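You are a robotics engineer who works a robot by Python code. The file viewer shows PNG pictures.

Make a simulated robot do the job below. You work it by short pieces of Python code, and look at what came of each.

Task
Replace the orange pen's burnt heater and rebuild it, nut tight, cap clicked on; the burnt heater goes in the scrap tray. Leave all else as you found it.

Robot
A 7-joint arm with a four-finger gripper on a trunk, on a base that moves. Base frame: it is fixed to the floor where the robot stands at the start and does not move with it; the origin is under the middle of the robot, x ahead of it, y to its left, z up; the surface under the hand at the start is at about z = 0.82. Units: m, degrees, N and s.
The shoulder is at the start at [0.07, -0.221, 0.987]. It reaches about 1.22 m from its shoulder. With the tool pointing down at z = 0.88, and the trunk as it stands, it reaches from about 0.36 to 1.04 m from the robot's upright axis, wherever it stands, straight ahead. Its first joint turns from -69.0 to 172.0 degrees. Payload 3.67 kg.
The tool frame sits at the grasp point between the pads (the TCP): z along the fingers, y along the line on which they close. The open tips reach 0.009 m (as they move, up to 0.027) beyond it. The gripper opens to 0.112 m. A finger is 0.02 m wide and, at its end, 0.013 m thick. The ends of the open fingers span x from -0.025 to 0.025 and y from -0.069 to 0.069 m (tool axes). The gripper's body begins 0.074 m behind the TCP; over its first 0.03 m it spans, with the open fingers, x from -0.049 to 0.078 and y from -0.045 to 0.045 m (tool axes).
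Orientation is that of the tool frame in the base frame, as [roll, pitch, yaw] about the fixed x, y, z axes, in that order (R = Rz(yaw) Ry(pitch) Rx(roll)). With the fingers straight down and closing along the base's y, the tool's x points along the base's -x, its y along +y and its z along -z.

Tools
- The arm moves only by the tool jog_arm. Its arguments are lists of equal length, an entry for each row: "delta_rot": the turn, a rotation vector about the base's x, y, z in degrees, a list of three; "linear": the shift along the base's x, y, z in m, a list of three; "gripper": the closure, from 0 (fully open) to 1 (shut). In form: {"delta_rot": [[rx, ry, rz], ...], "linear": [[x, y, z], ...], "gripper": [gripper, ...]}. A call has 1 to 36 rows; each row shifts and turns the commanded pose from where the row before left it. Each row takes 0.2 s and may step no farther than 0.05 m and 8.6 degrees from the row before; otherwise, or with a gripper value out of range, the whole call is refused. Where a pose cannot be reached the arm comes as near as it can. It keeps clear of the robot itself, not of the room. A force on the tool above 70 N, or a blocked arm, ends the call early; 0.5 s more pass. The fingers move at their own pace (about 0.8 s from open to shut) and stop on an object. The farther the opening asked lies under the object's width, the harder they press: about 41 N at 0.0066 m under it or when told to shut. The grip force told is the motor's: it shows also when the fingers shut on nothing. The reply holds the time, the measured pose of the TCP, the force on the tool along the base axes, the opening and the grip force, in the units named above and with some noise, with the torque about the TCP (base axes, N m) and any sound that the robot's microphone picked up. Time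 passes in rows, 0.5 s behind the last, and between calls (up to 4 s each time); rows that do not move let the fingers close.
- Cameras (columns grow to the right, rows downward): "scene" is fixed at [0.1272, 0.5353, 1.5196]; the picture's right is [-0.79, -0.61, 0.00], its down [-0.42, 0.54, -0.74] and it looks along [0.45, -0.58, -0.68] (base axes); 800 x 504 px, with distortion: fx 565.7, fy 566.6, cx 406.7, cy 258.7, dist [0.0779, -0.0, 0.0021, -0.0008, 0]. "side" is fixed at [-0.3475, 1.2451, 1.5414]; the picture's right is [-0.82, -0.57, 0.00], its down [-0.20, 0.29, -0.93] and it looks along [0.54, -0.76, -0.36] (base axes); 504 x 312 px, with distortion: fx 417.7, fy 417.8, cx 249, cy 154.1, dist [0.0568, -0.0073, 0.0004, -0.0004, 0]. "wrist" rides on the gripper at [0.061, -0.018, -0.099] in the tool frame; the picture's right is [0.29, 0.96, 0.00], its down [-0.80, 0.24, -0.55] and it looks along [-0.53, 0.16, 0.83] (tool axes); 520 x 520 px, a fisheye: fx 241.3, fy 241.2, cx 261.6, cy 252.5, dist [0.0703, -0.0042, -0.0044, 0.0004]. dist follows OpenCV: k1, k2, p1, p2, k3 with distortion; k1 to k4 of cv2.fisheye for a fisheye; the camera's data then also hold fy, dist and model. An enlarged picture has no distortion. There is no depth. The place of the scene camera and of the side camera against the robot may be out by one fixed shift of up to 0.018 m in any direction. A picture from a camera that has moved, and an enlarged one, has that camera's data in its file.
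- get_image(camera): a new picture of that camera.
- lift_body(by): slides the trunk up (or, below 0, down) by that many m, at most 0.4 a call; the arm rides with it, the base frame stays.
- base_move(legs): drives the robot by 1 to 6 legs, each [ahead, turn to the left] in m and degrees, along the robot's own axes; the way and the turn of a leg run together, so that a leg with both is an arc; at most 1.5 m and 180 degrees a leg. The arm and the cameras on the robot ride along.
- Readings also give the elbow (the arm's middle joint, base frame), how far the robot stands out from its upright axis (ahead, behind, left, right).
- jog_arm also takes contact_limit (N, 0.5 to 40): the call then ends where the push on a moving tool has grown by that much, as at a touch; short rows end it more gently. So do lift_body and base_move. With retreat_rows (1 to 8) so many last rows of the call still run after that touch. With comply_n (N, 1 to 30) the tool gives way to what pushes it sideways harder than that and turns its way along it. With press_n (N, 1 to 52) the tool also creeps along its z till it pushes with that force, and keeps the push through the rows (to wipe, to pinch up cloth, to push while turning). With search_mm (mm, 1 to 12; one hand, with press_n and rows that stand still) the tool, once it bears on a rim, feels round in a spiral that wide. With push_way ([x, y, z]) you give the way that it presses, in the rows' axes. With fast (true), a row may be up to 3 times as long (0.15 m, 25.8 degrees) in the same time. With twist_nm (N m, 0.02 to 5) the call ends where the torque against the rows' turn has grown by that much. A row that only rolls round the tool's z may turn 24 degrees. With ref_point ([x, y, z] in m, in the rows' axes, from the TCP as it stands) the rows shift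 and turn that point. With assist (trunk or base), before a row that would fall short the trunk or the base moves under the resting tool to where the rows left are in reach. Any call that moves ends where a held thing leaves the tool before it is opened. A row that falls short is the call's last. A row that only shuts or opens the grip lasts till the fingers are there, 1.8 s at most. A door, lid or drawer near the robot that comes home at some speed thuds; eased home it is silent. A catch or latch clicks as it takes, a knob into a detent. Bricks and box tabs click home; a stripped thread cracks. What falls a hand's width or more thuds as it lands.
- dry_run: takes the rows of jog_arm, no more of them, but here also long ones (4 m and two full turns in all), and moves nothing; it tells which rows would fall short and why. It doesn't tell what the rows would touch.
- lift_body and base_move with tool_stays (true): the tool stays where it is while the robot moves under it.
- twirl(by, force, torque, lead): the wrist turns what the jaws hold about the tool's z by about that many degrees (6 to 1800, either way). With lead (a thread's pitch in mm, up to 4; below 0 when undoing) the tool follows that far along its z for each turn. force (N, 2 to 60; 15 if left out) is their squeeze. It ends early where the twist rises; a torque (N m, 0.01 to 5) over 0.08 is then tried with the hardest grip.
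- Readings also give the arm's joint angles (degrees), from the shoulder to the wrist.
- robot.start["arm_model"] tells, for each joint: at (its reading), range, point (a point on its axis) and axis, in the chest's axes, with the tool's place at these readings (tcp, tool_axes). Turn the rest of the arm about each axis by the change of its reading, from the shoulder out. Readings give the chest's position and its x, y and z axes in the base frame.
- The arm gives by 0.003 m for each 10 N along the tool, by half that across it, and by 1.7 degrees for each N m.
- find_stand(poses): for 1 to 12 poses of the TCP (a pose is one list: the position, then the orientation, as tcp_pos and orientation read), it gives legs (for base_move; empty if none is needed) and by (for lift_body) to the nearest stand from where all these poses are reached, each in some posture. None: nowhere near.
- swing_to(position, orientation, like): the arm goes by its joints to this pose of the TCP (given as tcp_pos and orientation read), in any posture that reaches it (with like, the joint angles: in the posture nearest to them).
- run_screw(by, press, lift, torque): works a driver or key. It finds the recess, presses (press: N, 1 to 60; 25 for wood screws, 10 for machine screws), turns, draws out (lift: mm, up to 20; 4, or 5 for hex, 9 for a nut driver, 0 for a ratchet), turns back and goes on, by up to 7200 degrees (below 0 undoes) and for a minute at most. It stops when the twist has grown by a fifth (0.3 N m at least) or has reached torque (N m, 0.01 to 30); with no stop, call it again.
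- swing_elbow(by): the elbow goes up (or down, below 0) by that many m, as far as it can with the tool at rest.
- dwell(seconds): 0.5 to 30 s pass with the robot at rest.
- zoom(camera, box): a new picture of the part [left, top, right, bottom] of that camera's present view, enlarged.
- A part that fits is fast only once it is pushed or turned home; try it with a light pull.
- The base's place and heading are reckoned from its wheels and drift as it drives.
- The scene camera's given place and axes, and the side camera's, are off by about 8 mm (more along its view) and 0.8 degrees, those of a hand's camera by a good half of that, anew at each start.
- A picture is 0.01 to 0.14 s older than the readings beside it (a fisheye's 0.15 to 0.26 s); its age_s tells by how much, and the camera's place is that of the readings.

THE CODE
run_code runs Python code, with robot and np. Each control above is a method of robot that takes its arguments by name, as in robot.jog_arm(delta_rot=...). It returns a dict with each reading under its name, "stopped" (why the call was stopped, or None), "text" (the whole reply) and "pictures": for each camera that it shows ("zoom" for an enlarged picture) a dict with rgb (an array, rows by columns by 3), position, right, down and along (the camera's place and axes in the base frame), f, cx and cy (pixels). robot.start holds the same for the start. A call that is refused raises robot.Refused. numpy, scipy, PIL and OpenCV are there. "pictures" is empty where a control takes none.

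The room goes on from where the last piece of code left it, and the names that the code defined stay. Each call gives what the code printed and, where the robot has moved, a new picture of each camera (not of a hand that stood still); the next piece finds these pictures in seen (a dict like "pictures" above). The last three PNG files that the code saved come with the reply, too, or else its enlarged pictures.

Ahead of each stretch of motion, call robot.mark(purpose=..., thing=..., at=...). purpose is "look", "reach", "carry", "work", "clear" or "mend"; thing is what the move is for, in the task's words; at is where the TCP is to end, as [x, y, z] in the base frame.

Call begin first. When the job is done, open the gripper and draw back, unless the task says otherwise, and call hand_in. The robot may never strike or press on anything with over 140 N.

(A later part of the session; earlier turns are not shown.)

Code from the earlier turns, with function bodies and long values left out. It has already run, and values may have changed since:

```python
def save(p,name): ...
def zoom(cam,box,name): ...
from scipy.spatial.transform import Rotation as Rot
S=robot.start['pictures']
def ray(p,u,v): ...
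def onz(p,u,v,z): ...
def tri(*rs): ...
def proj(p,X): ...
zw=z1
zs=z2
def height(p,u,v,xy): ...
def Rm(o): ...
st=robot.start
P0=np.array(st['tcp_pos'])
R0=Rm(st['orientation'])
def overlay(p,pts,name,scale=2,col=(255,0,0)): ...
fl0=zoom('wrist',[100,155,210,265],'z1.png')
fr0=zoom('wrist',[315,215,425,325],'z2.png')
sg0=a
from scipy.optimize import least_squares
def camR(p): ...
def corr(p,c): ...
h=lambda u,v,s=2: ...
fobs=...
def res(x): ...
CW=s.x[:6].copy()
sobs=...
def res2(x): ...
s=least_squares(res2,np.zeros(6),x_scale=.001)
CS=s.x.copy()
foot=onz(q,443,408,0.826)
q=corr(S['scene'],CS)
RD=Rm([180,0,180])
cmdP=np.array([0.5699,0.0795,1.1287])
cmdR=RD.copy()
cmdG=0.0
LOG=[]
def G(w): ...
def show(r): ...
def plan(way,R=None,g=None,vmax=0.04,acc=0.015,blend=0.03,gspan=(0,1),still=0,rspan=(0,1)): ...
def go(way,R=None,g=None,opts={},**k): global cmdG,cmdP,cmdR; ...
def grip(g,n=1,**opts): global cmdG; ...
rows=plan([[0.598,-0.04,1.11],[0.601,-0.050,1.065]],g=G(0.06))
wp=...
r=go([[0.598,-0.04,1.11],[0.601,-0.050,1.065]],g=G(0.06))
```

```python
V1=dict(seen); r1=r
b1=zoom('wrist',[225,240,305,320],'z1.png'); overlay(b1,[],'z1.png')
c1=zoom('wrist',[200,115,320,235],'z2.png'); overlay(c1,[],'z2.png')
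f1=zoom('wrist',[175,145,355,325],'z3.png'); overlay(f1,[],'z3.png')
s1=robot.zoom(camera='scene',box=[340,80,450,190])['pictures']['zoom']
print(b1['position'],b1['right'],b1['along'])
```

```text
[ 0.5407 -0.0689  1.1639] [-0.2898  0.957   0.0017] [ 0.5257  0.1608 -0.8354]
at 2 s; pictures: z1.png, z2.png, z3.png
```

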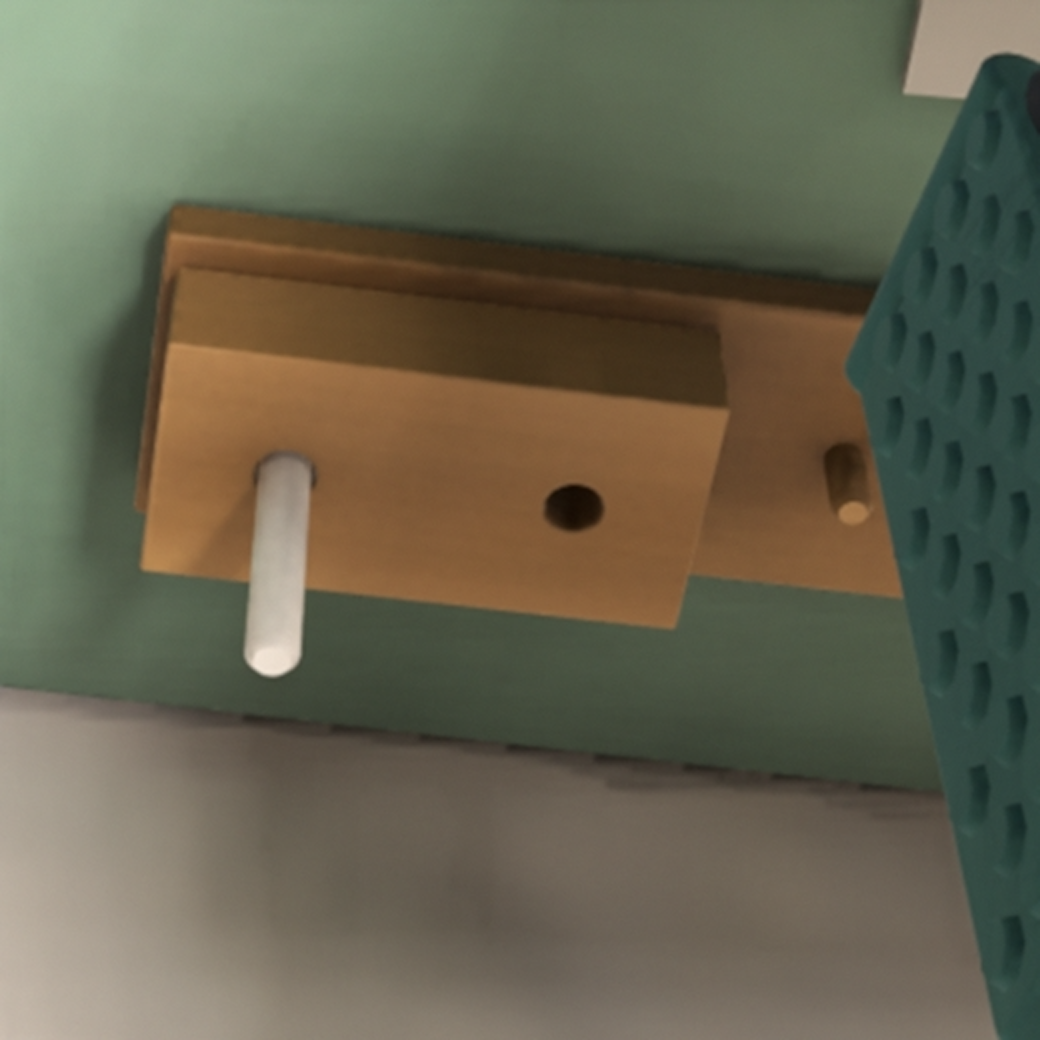

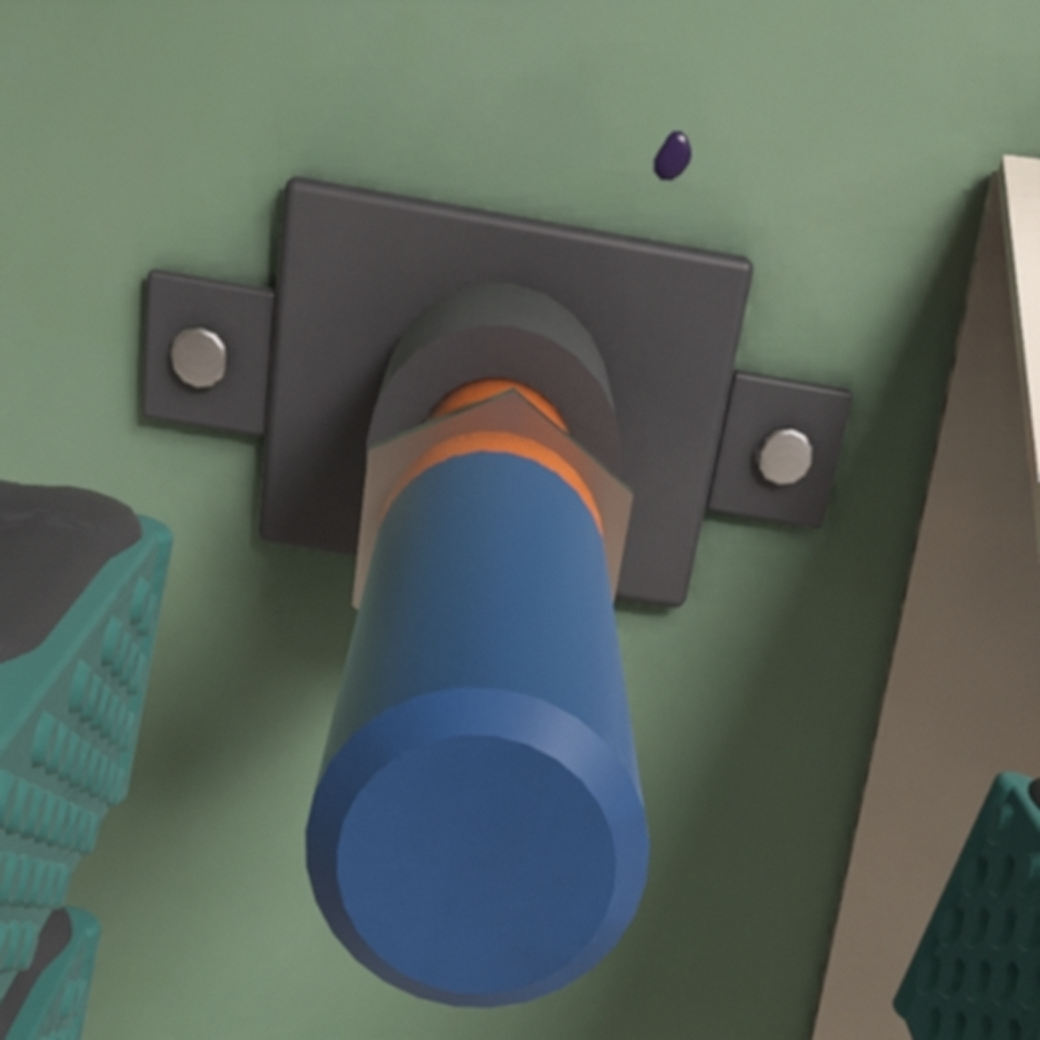

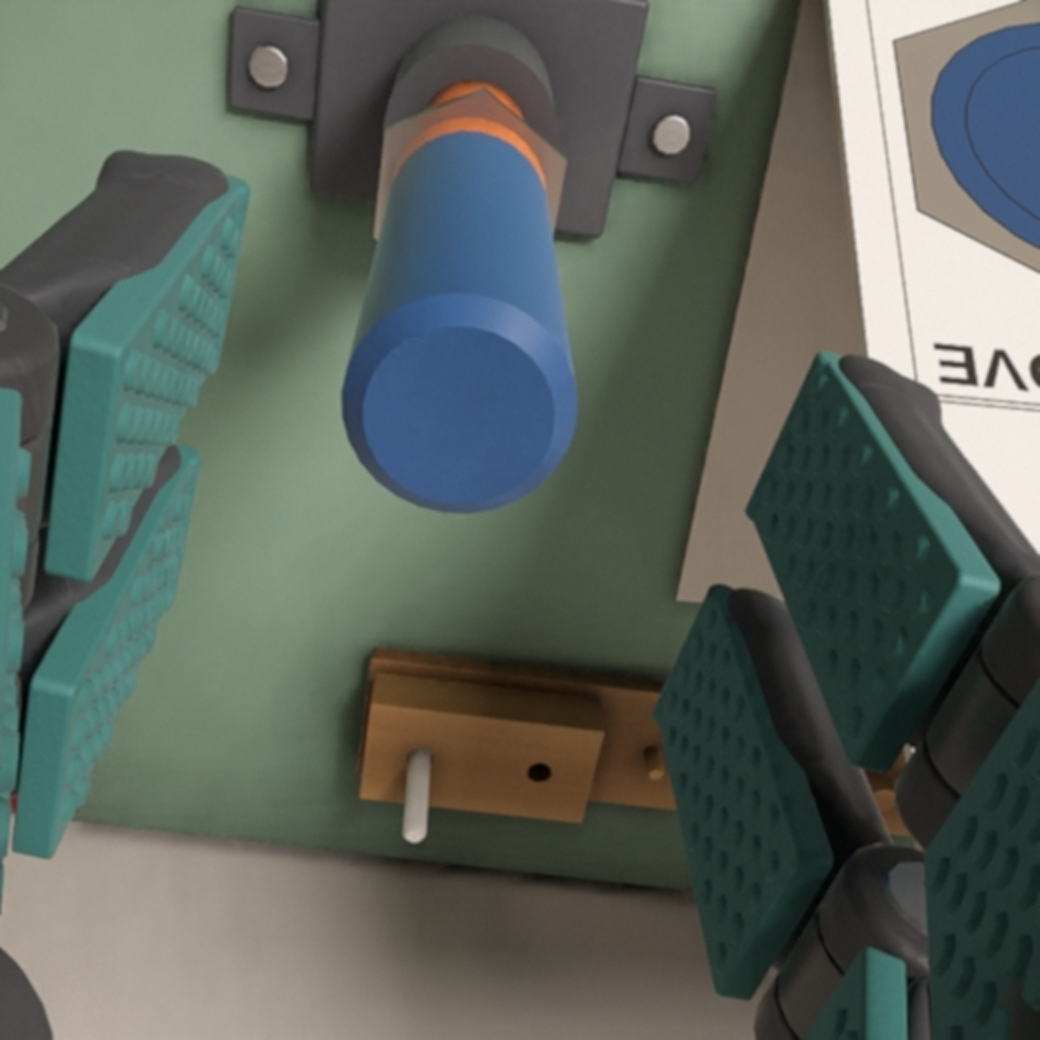

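```python
# nominal camera mount, from readings
def mount(pairs):
    ts=[];Rs=[]
    for r,p in pairs:
        R=Rm(r['orientation']); ts.append(R.T@(np.array(p['position'])-r['tcp_pos'])); Rs.append(R.T@camR(p))
    return np.array(ts),Rot.from_matrix(Rs)
PAIRS=[(st,S['wrist']),(r1,V1['wrist'])]
ts,Rs=mount(PAIRS);print(ts,Rs.as_matrix())
MT=np.array([0.0608,-0.0183,-0.099]); MR=Rs.mean().as_matrix()
def toolpose(p):
    R=camR(p)@MR.T; return np.array(p['position'])-R@MT,R
OBS=[]
def ob(cam,p,d,s=1):
    for k,uv in d.items(): OBS.append((cam,p,k,np.array(h(*uv,s))))
ob('w',zw,dict(sL=(211,143),speck=(329,89)))
ob('w',fl0,dict(sR=(1009,100),h0=(574,15),h1=(688,100),bA=(747,830),bB=(757,957),heat=(779,985)),2)
ob('w',S['wrist'],dict(red=(119,98),tab=(59,86),cardlo=(226,121),cardhi=(188,318)))
ob('w',c1,dict(sL=(198,358),sR=(785,457),speck=(673,155),h0=(513,392),h1=(631,494),cap=(476,865)),2)
ob('w',b1,dict(bA=(168,344),bB=(142,571),heat=(272,660)),2)
ob('w',V1['wrist'],dict(red=(182,90),tab=(98,70),cardlo=(317,130)))
ob('s',zs,dict(sL=(495,348),speck=(492,473),red=(687,341)))
ob('s',sg0,dict(cap=(1262,813)),2)
ob('s',V1['scene'],dict(tab=(501,202),cardlo=(395,291),cardhi=(302,131)))
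FOBS=[('w',p,p,0,fx,s_,np.array(uv)) for p,fx,s_,uv in fobs]
FOBS+=[('s',sg0,S['wrist'],0,fx,-1,np.array(uv)) for fx,(_,_,uv) in zip((-.025,-.005,.005,.025),sobs[:4])]
FOBS+=[('w',f1,f1,1,fx,s_,np.array(h(*uv))) for fx,s_,uv in[(.025,-1,(250,183)),(.005,-1,(217,373)),(-.005,-1,(201,452)),(.025,1,(818,352)),(.005,1,(745,514)),(-.005,1,(712,585)),(-.025,1,(653,718))]]
WID=[.1122,.0597]
def bundle():
    global CW,CS,PT
    names=sorted({o[2] for o in OBS})
    X0=[tri(*[ray(corr(p,CW if c=='w' else CS),*uv) for c,p,k,uv in OBS if k==n])[0] for n in names]
    nw=len(WID)
    def f(x):
        C=dict(w=x[:6],s=x[6:12]); X=x[14+nw:].reshape(-1,3); r=[]
        for c,p,k,uv in OBS: r+=list((proj(corr(p,C[c]),X[names.index(k)])[0]-uv)/max(.7,p['f']*.0012))
        for c,p,pw,i,fx,s_,uv in FOBS:
            P,R=toolpose(pw); xx=np.sign(fx)*(0.015+(0.010+x[12])*(1 if abs(fx)>.01 else -1))
            r+=list((proj(corr(p,C[c]),P+R@[xx,s_*(WID[i]/2+x[13]),x[14+i]])[0]-uv)/1.5)
        return r+list(x[:3]/.003)+list(x[3:6]/np.radians(.35))+list(x[6:9]/.01)+list(x[9:12]/np.radians(.6))+list(x[12:14]/.001)+[(x[14]-.009)/.0005]
    s=least_squares(f,np.r_[CW,CS,0,0,[.009]+[.024]*(nw-1),np.ravel(X0)],x_scale=.001,loss='soft_l1')
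    CW=s.x[:6];CS=s.x[6:12];PT=dict(zip(names,s.x[14+nw:].reshape(-1,3)))
    print('CW',CW[:3]*1e3,np.degrees(CW[3:]),'CS',CS[:3]*1e3,np.degrees(CS[3:]),'finger',s.x[12:14+nw]*1e3,'rms',np.sqrt(np.mean(s.fun**2)),np.abs(s.fun).max())
    for k in PT: print(k,PT[k])
    return s
s=bundle()
print('mid screws',(PT['sL']+PT['sR'])/2, 'tool',toolpose(V1['wrist'])[0])
q=corr(b1,CW); zb=(PT['bA'][2]+PT['bB'][2])/2
print('holes',onz(q,*h(286,474),zb),onz(q,*h(574,508),zb),'peg',onz(q,*h(844,460),.83))
```

```text
[[ 0.0609 -0.0195 -0.0998]
 [ 0.0601 -0.0182 -0.0978]] [[[ 0.2879 -0.7974 -0.5303]
  [ 0.9577  0.2404  0.1583]
  [ 0.0012 -0.5535  0.8329]]

 [[ 0.2865 -0.7987 -0.5292]
  [ 0.9581  0.2384  0.1589]
  [-0.0008 -0.5525  0.8335]]]
CW [ 0.9694  0.8976 -3.0678] [0.1831 0.5867 0.3808] CS [ 5.9158  7.439  -2.562 ] [-0.254   0.3731  0.0952] finger [ 0.2032  0.2649  9.0551 24.8087] rms 0.4313542550146636 1.6764073107824913
bA [ 0.7816 -0.0328  0.8411]
bB [ 0.8216 -0.0269  0.8406]
cap [ 0.6011 -0.0526  1.0219]
cardhi [0.687  0.046  1.0861]
cardlo [0.5405 0.0169 0.8184]
h0 [ 0.5824 -0.0545  0.9158]
h1 [ 0.5899 -0.0361  0.9161]
heat [ 0.7985 -0.0125  0.8783]
red [ 0.5375 -0.1759  0.8158]
sL [ 0.6086 -0.1029  0.8225]
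sR [0.5948 0.0001 0.8229]
speck [ 0.5562 -0.0339  0.8165]
tab [ 0.525  -0.3102  0.8185]
mid screws [ 0.6017 -0.0514  0.8227] tool [ 0.601  -0.0504  1.0647]
holes [ 0.7986 -0.0121  0.8408] [0.7933 0.0276 0.8408] peg [0.7828 0.0648 0.83  ]
at 2 s; pictures: none, as the robot has not moved
```

```python
robot.mark(purpose='reach',thing='cap',at=[0.601,-0.052,1.008])
r=go([[0.601,-0.0518,1.008]],g=G(0.044),vmax=0.02,acc=0.01)
print(r['pictures'].keys())
def look(box,name='z1.png',cam='wrist',pts=(),scale=2):
    p=robot.zoom(camera=cam,box=[int(b) for b in box])['pictures']['zoom']
    overlay(corr(p,CW if cam=='wrist' else CS),pts,name,scale); return p
```

```text
stopped: None | tcp [0.6013, -0.0505, 1.0069] ori [179.6, 0.0, -180.0] F [0.6, -0.5, 0.1] T [0.0, 0.0, 0.01] w 0.0454 ff 0.1 q [157.5, 17.0, 35.9, 113.9, -30.5, -60.1, 46.4]
   > joints allow a turn about the tool's z of: [160.0, -250.0]
dict_keys([])
at 3 s; pictures: scene, wrist, side
```

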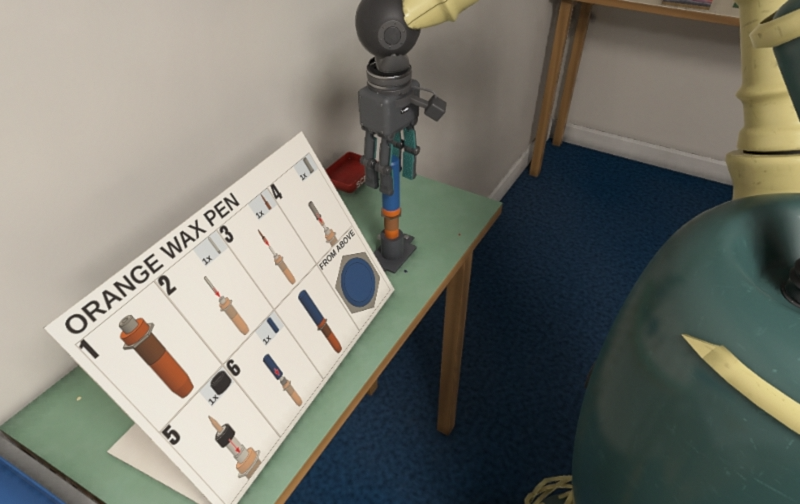

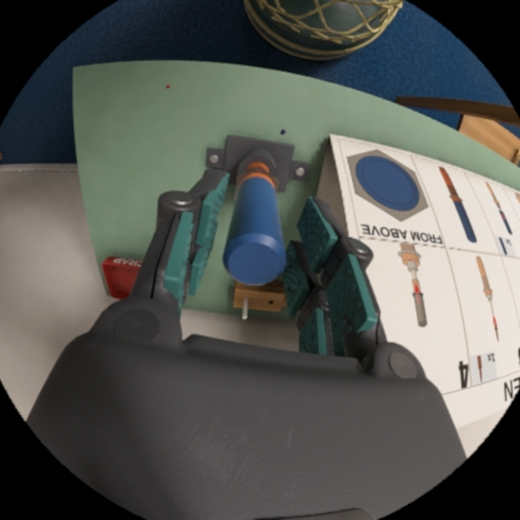

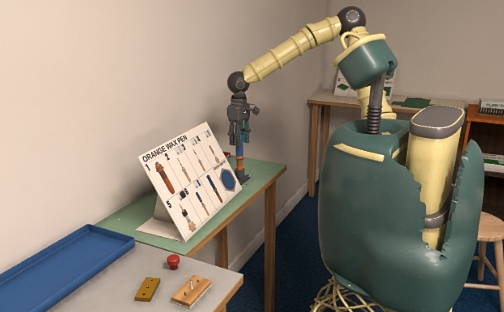

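```python
V2=dict(seen); PAIRS.append((r,V2['wrist']))
P,R=toolpose(V2['wrist']);print(P,Rot.from_matrix(R).as_euler('xyz',degrees=True))
def fingers(p,w,z):
    P,R=toolpose(p); return [P+R@[x,y*w/2,z] for x in(-.025,-.005,.005,.025) for y in(-1,1)]
f2=look([170,120,350,325],'z1.png',pts=list(PT.values())+fingers(V2['wrist'],.0447,.026))
s2=look([340,120,450,230],'z2.png','scene',pts=list(PT.values())+fingers(V2['wrist'],.0447,.026))
```

```text
[ 0.6008 -0.0515  1.0081] [ 179.6892    0.0481 -179.833 ]
at 3 s; pictures: z1.png, z2.png
```

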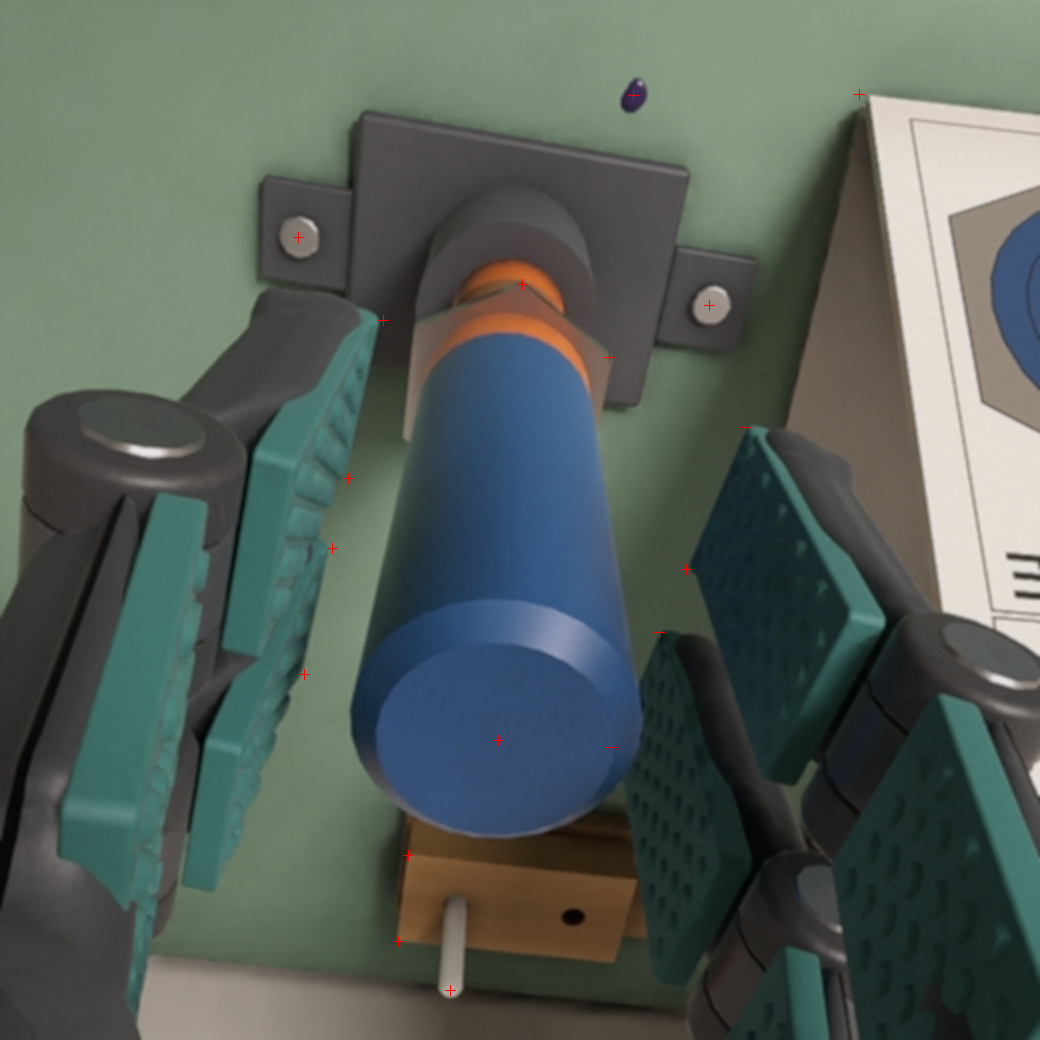

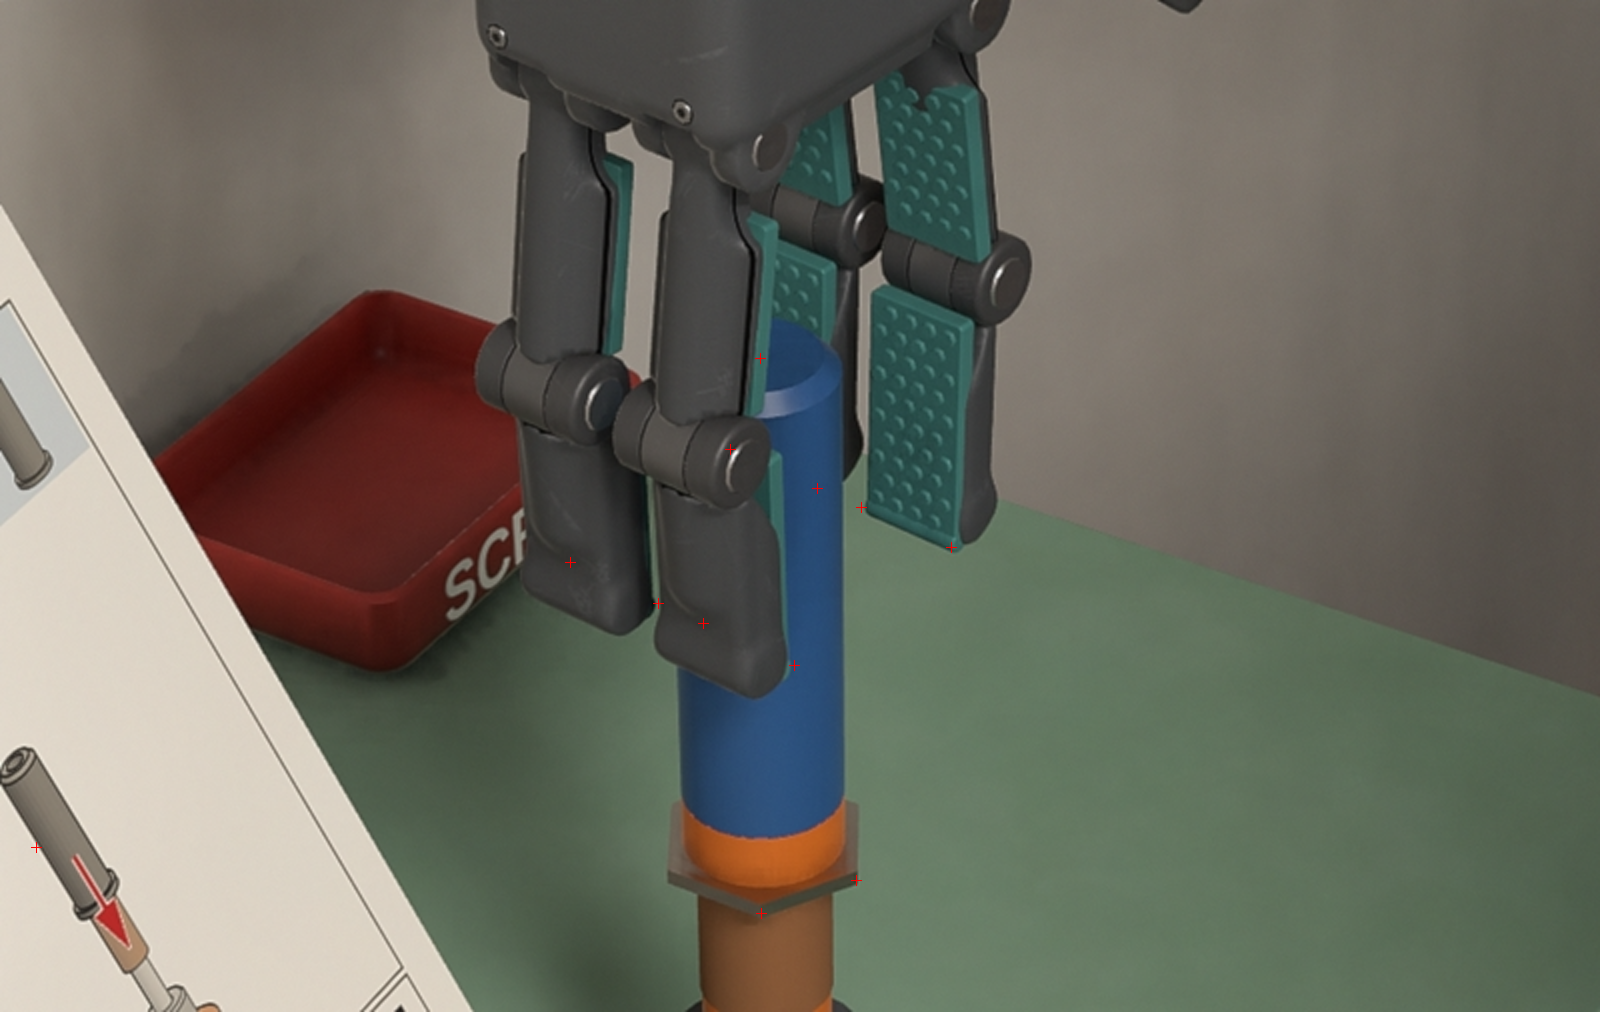

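```python
ob('w',f2,dict(sL=(299,237),sR=(711,305),speck=(634,96),h0=(521,283),h1=(611,357),cap=(495,742),bA=(408,856),bB=(398,941),heat=(450,990)),2)
ob('w',V2['wrist'],dict(red=(168,86.5),tab=(74,66)))
ob('s',s2,dict(h0=(857,872),h1=(760,905)),2)
robot.mark(purpose='reach',thing='cap',at=[0.601,-0.052,1.008])
r=grip(1.0)
cg=robot.get_image(camera='wrist')['pictures']['wrist'];PAIRS.append((r,cg))
def tp(p):
    P,R=toolpose(p);print('tool',P,Rot.from_matrix(R@RD.T).as_rotvec(degrees=True)); return P,R
tp(cg)
cgz=look([170,120,350,325],'z1.png')
if np.linalg.norm(r['wrist_force'][:2])<15:
    robot.mark(purpose='work',thing='cap',at=[0.601,-0.052,1.038])
    r=go([cmdP+[0,0,0.03]],vmax=0.005,acc=0.004)
```

```text
stopped: None | tcp [0.6008, -0.0501, 1.0067] ori [179.6, 0.0, -180.0] F [0.7, -0.1, 0.2] T [0.02, 0.0, -0.01] w 0.028 ff 41.3 q [157.5, 17.0, 35.9, 113.9, -30.5, -60.1, 46.4]
   > mean force: [0.26, -0.03, 0.28]
   > joints allow a turn about the tool's z of: [160.0, -250.0]
   > heard: pop
tool [ 0.6003 -0.051   1.008 ] [ 0.3411 -0.0481  0.1729]
stopped: None | tcp [0.6005, -0.0526, 1.0379] ori [179.6, 0.0, -180.0] F [-0.2, 0.0, -0.4] T [0.02, 0.02, 0.02] w 0.028 ff 41.0 q [159.1, 17.5, 36.5, 112.1, -29.1, -63.2, 45.3]
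   > joints allow a turn about the tool's z of: [150.0, -250.0]
at 6 s; pictures: scene, wrist, side, z1.png
```

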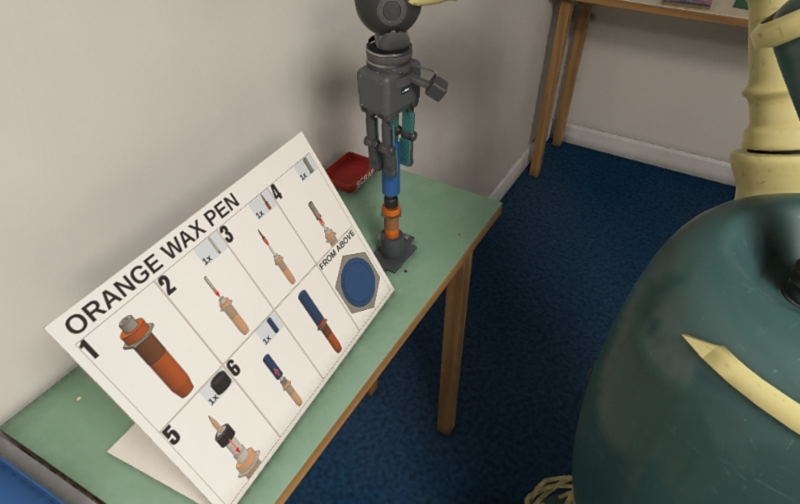

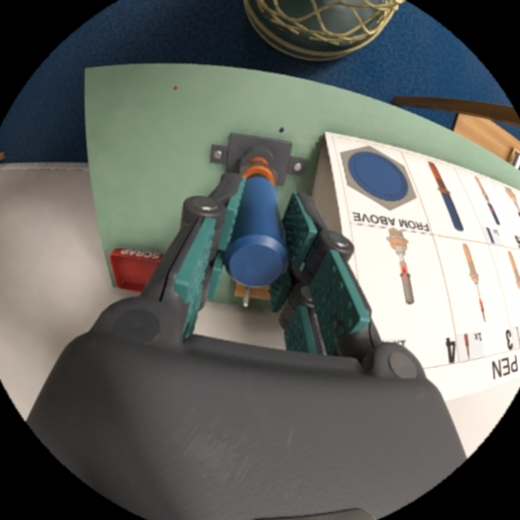

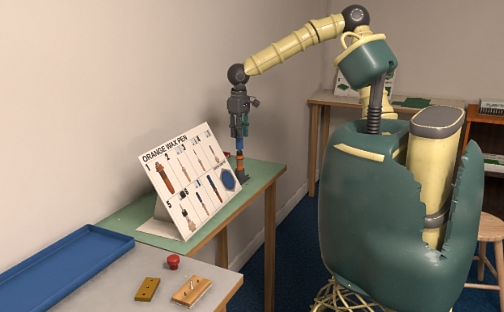

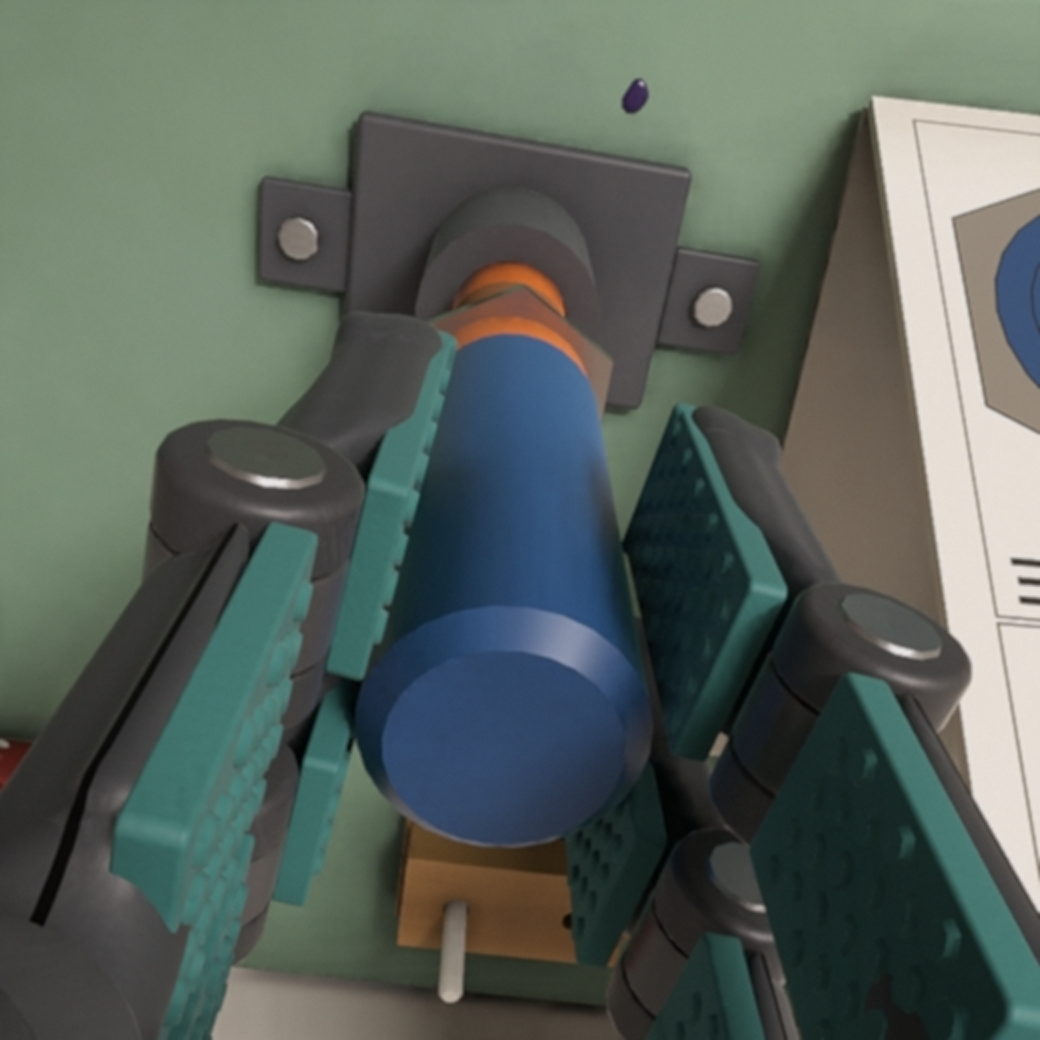

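```python
PAIRS.append((r,seen['wrist'])); tp(seen['wrist'])
cap_hold=look([170,120,350,325],'z1.png')
CAP=np.array([0.60,-0.245])
robot.mark(purpose='carry',thing='cap',at=[*CAP,0.895])
r=go([[0.601,-0.0518,1.135],[*CAP,1.135],[*CAP,0.905]],blend=0.028,vmax=0.045)
p=robot.get_image(camera='wrist')['pictures']['wrist'];PAIRS.append((r,p));tp(p)
s3=look([355,145,425,235],'z1.png','scene')
```

```text
tool [ 0.6009 -0.0523  1.0375] [ 0.3283 -0.0435  0.1274]
stopped: None | tcp [0.5995, -0.2456, 0.9049] ori [180.0, -0.1, -179.8] F [-0.9, -0.6, -0.7] T [-0.02, 0.0, 0.02] w 0.028 ff 41.1 q [146.1, 47.4, 38.5, 122.2, -61.5, -69.8, 52.7]
   > joints allow a turn about the tool's z of: [200.0, -230.0]
tool [ 0.5993 -0.2447  0.9057] [-0.0333  0.0323  0.2702]
at 10 s; pictures: scene, wrist, side, z1.png
```

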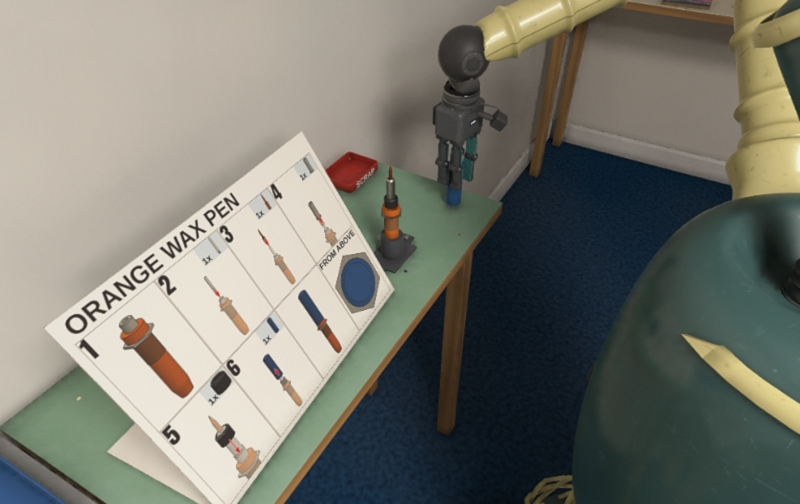

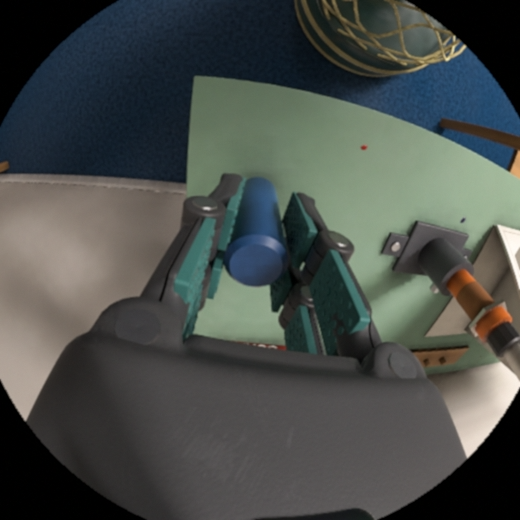

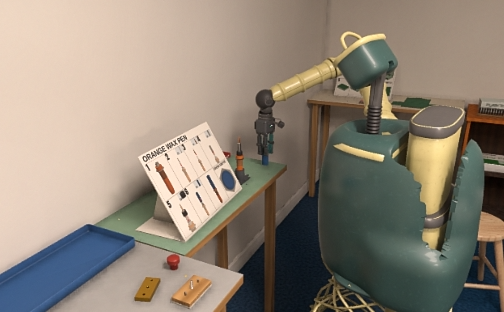

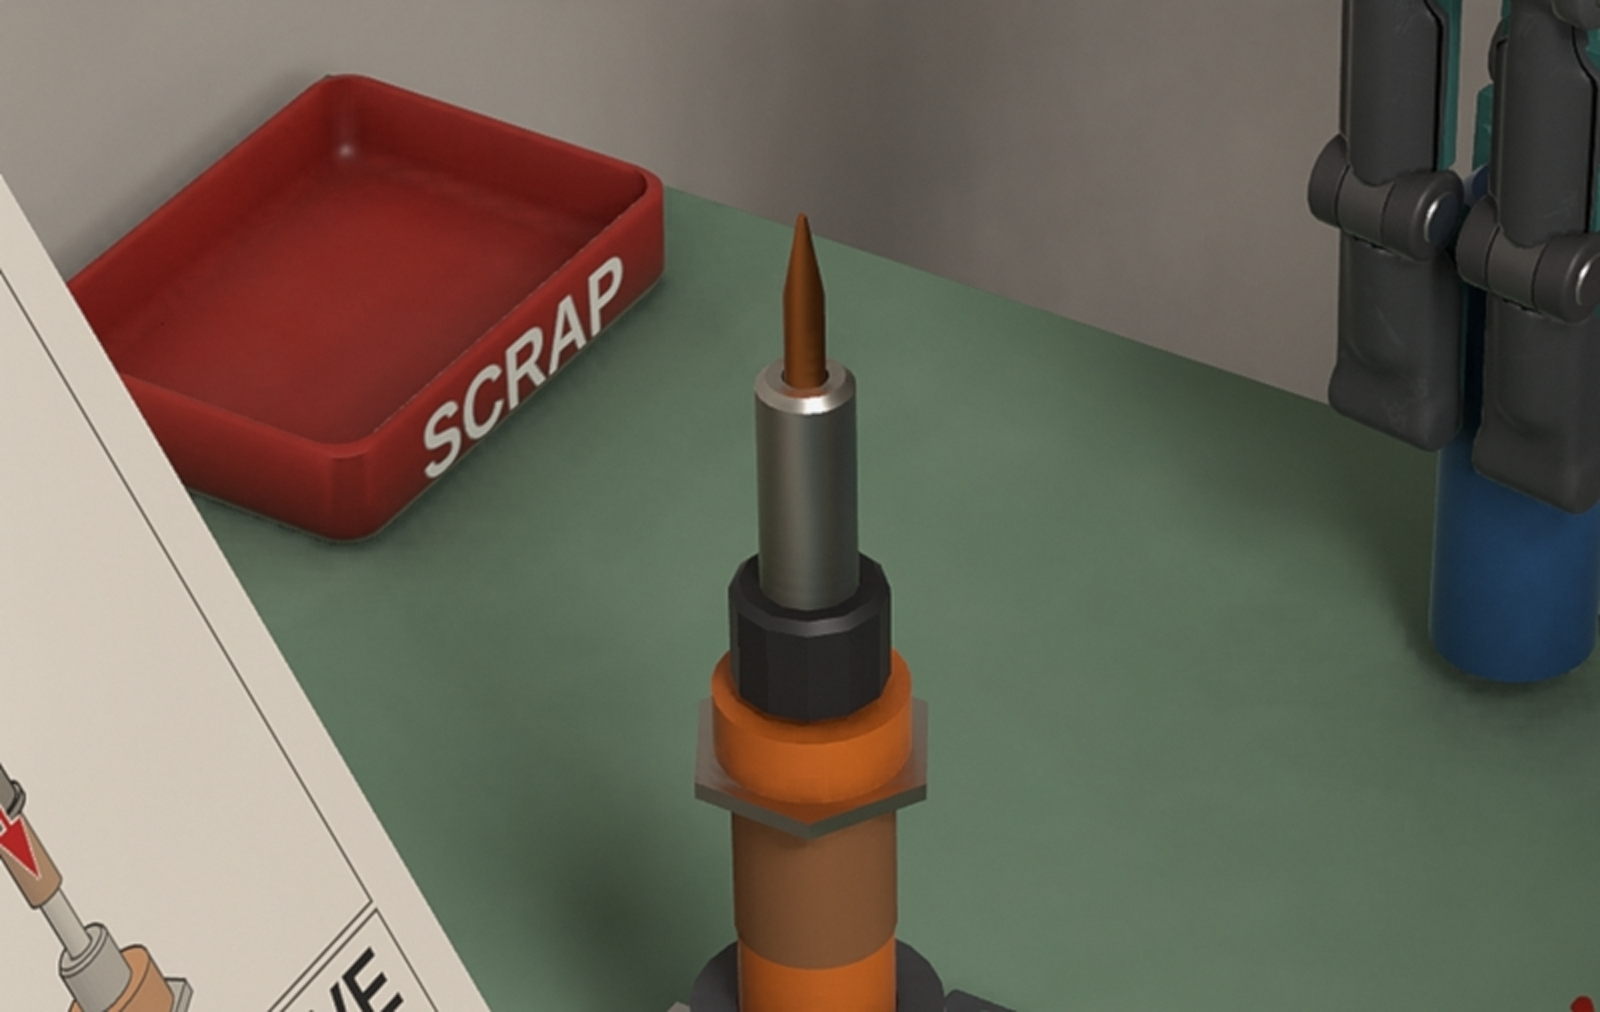

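```python
V3=dict(seen)
a3=look([370,200,519,385],'z1.png',pts=list(PT.values()))
b3=look([405,325,485,385],'z2.png',pts=list(PT.values()))
robot.mark(purpose='carry',thing='cap',at=[*CAP,0.895])
r=go([[*CAP,0.889]],vmax=0.0015,acc=0.003,opts=dict(contact_limit=2.0))
def snap(r=None):
    p=robot.get_image(camera='wrist')['pictures']['wrist']
    if r is not None: PAIRS.append((r,p))
    tp(p); return p
p=snap(r)
```

```text
stopped: stopped in row 8: the force on the tool changed by as much as was asked; the commanded pose now lies on the row's line, as far along as the tool got | tcp [0.5991, -0.246, 0.8967] ori [180.0, -0.1, -179.8] F [-0.1, 0.1, 0.6] T [0.01, 0.07, -0.01] w 0.028 ff 40.8 q [145.7, 47.3, 37.9, 122.5, -62.2, -68.9, 52.9]
   > joints allow a turn about the tool's z of: [200.0, -230.0]
   > stopped in row 8: the force on the tool changed by as much as was asked; the commanded pose now lies on the row's line, as far along as the tool got
tool [ 0.5996 -0.2447  0.8973] [0.0707 0.0061 0.1718]
at 12 s; pictures: scene, wrist, side, z1.png, z2.png
```

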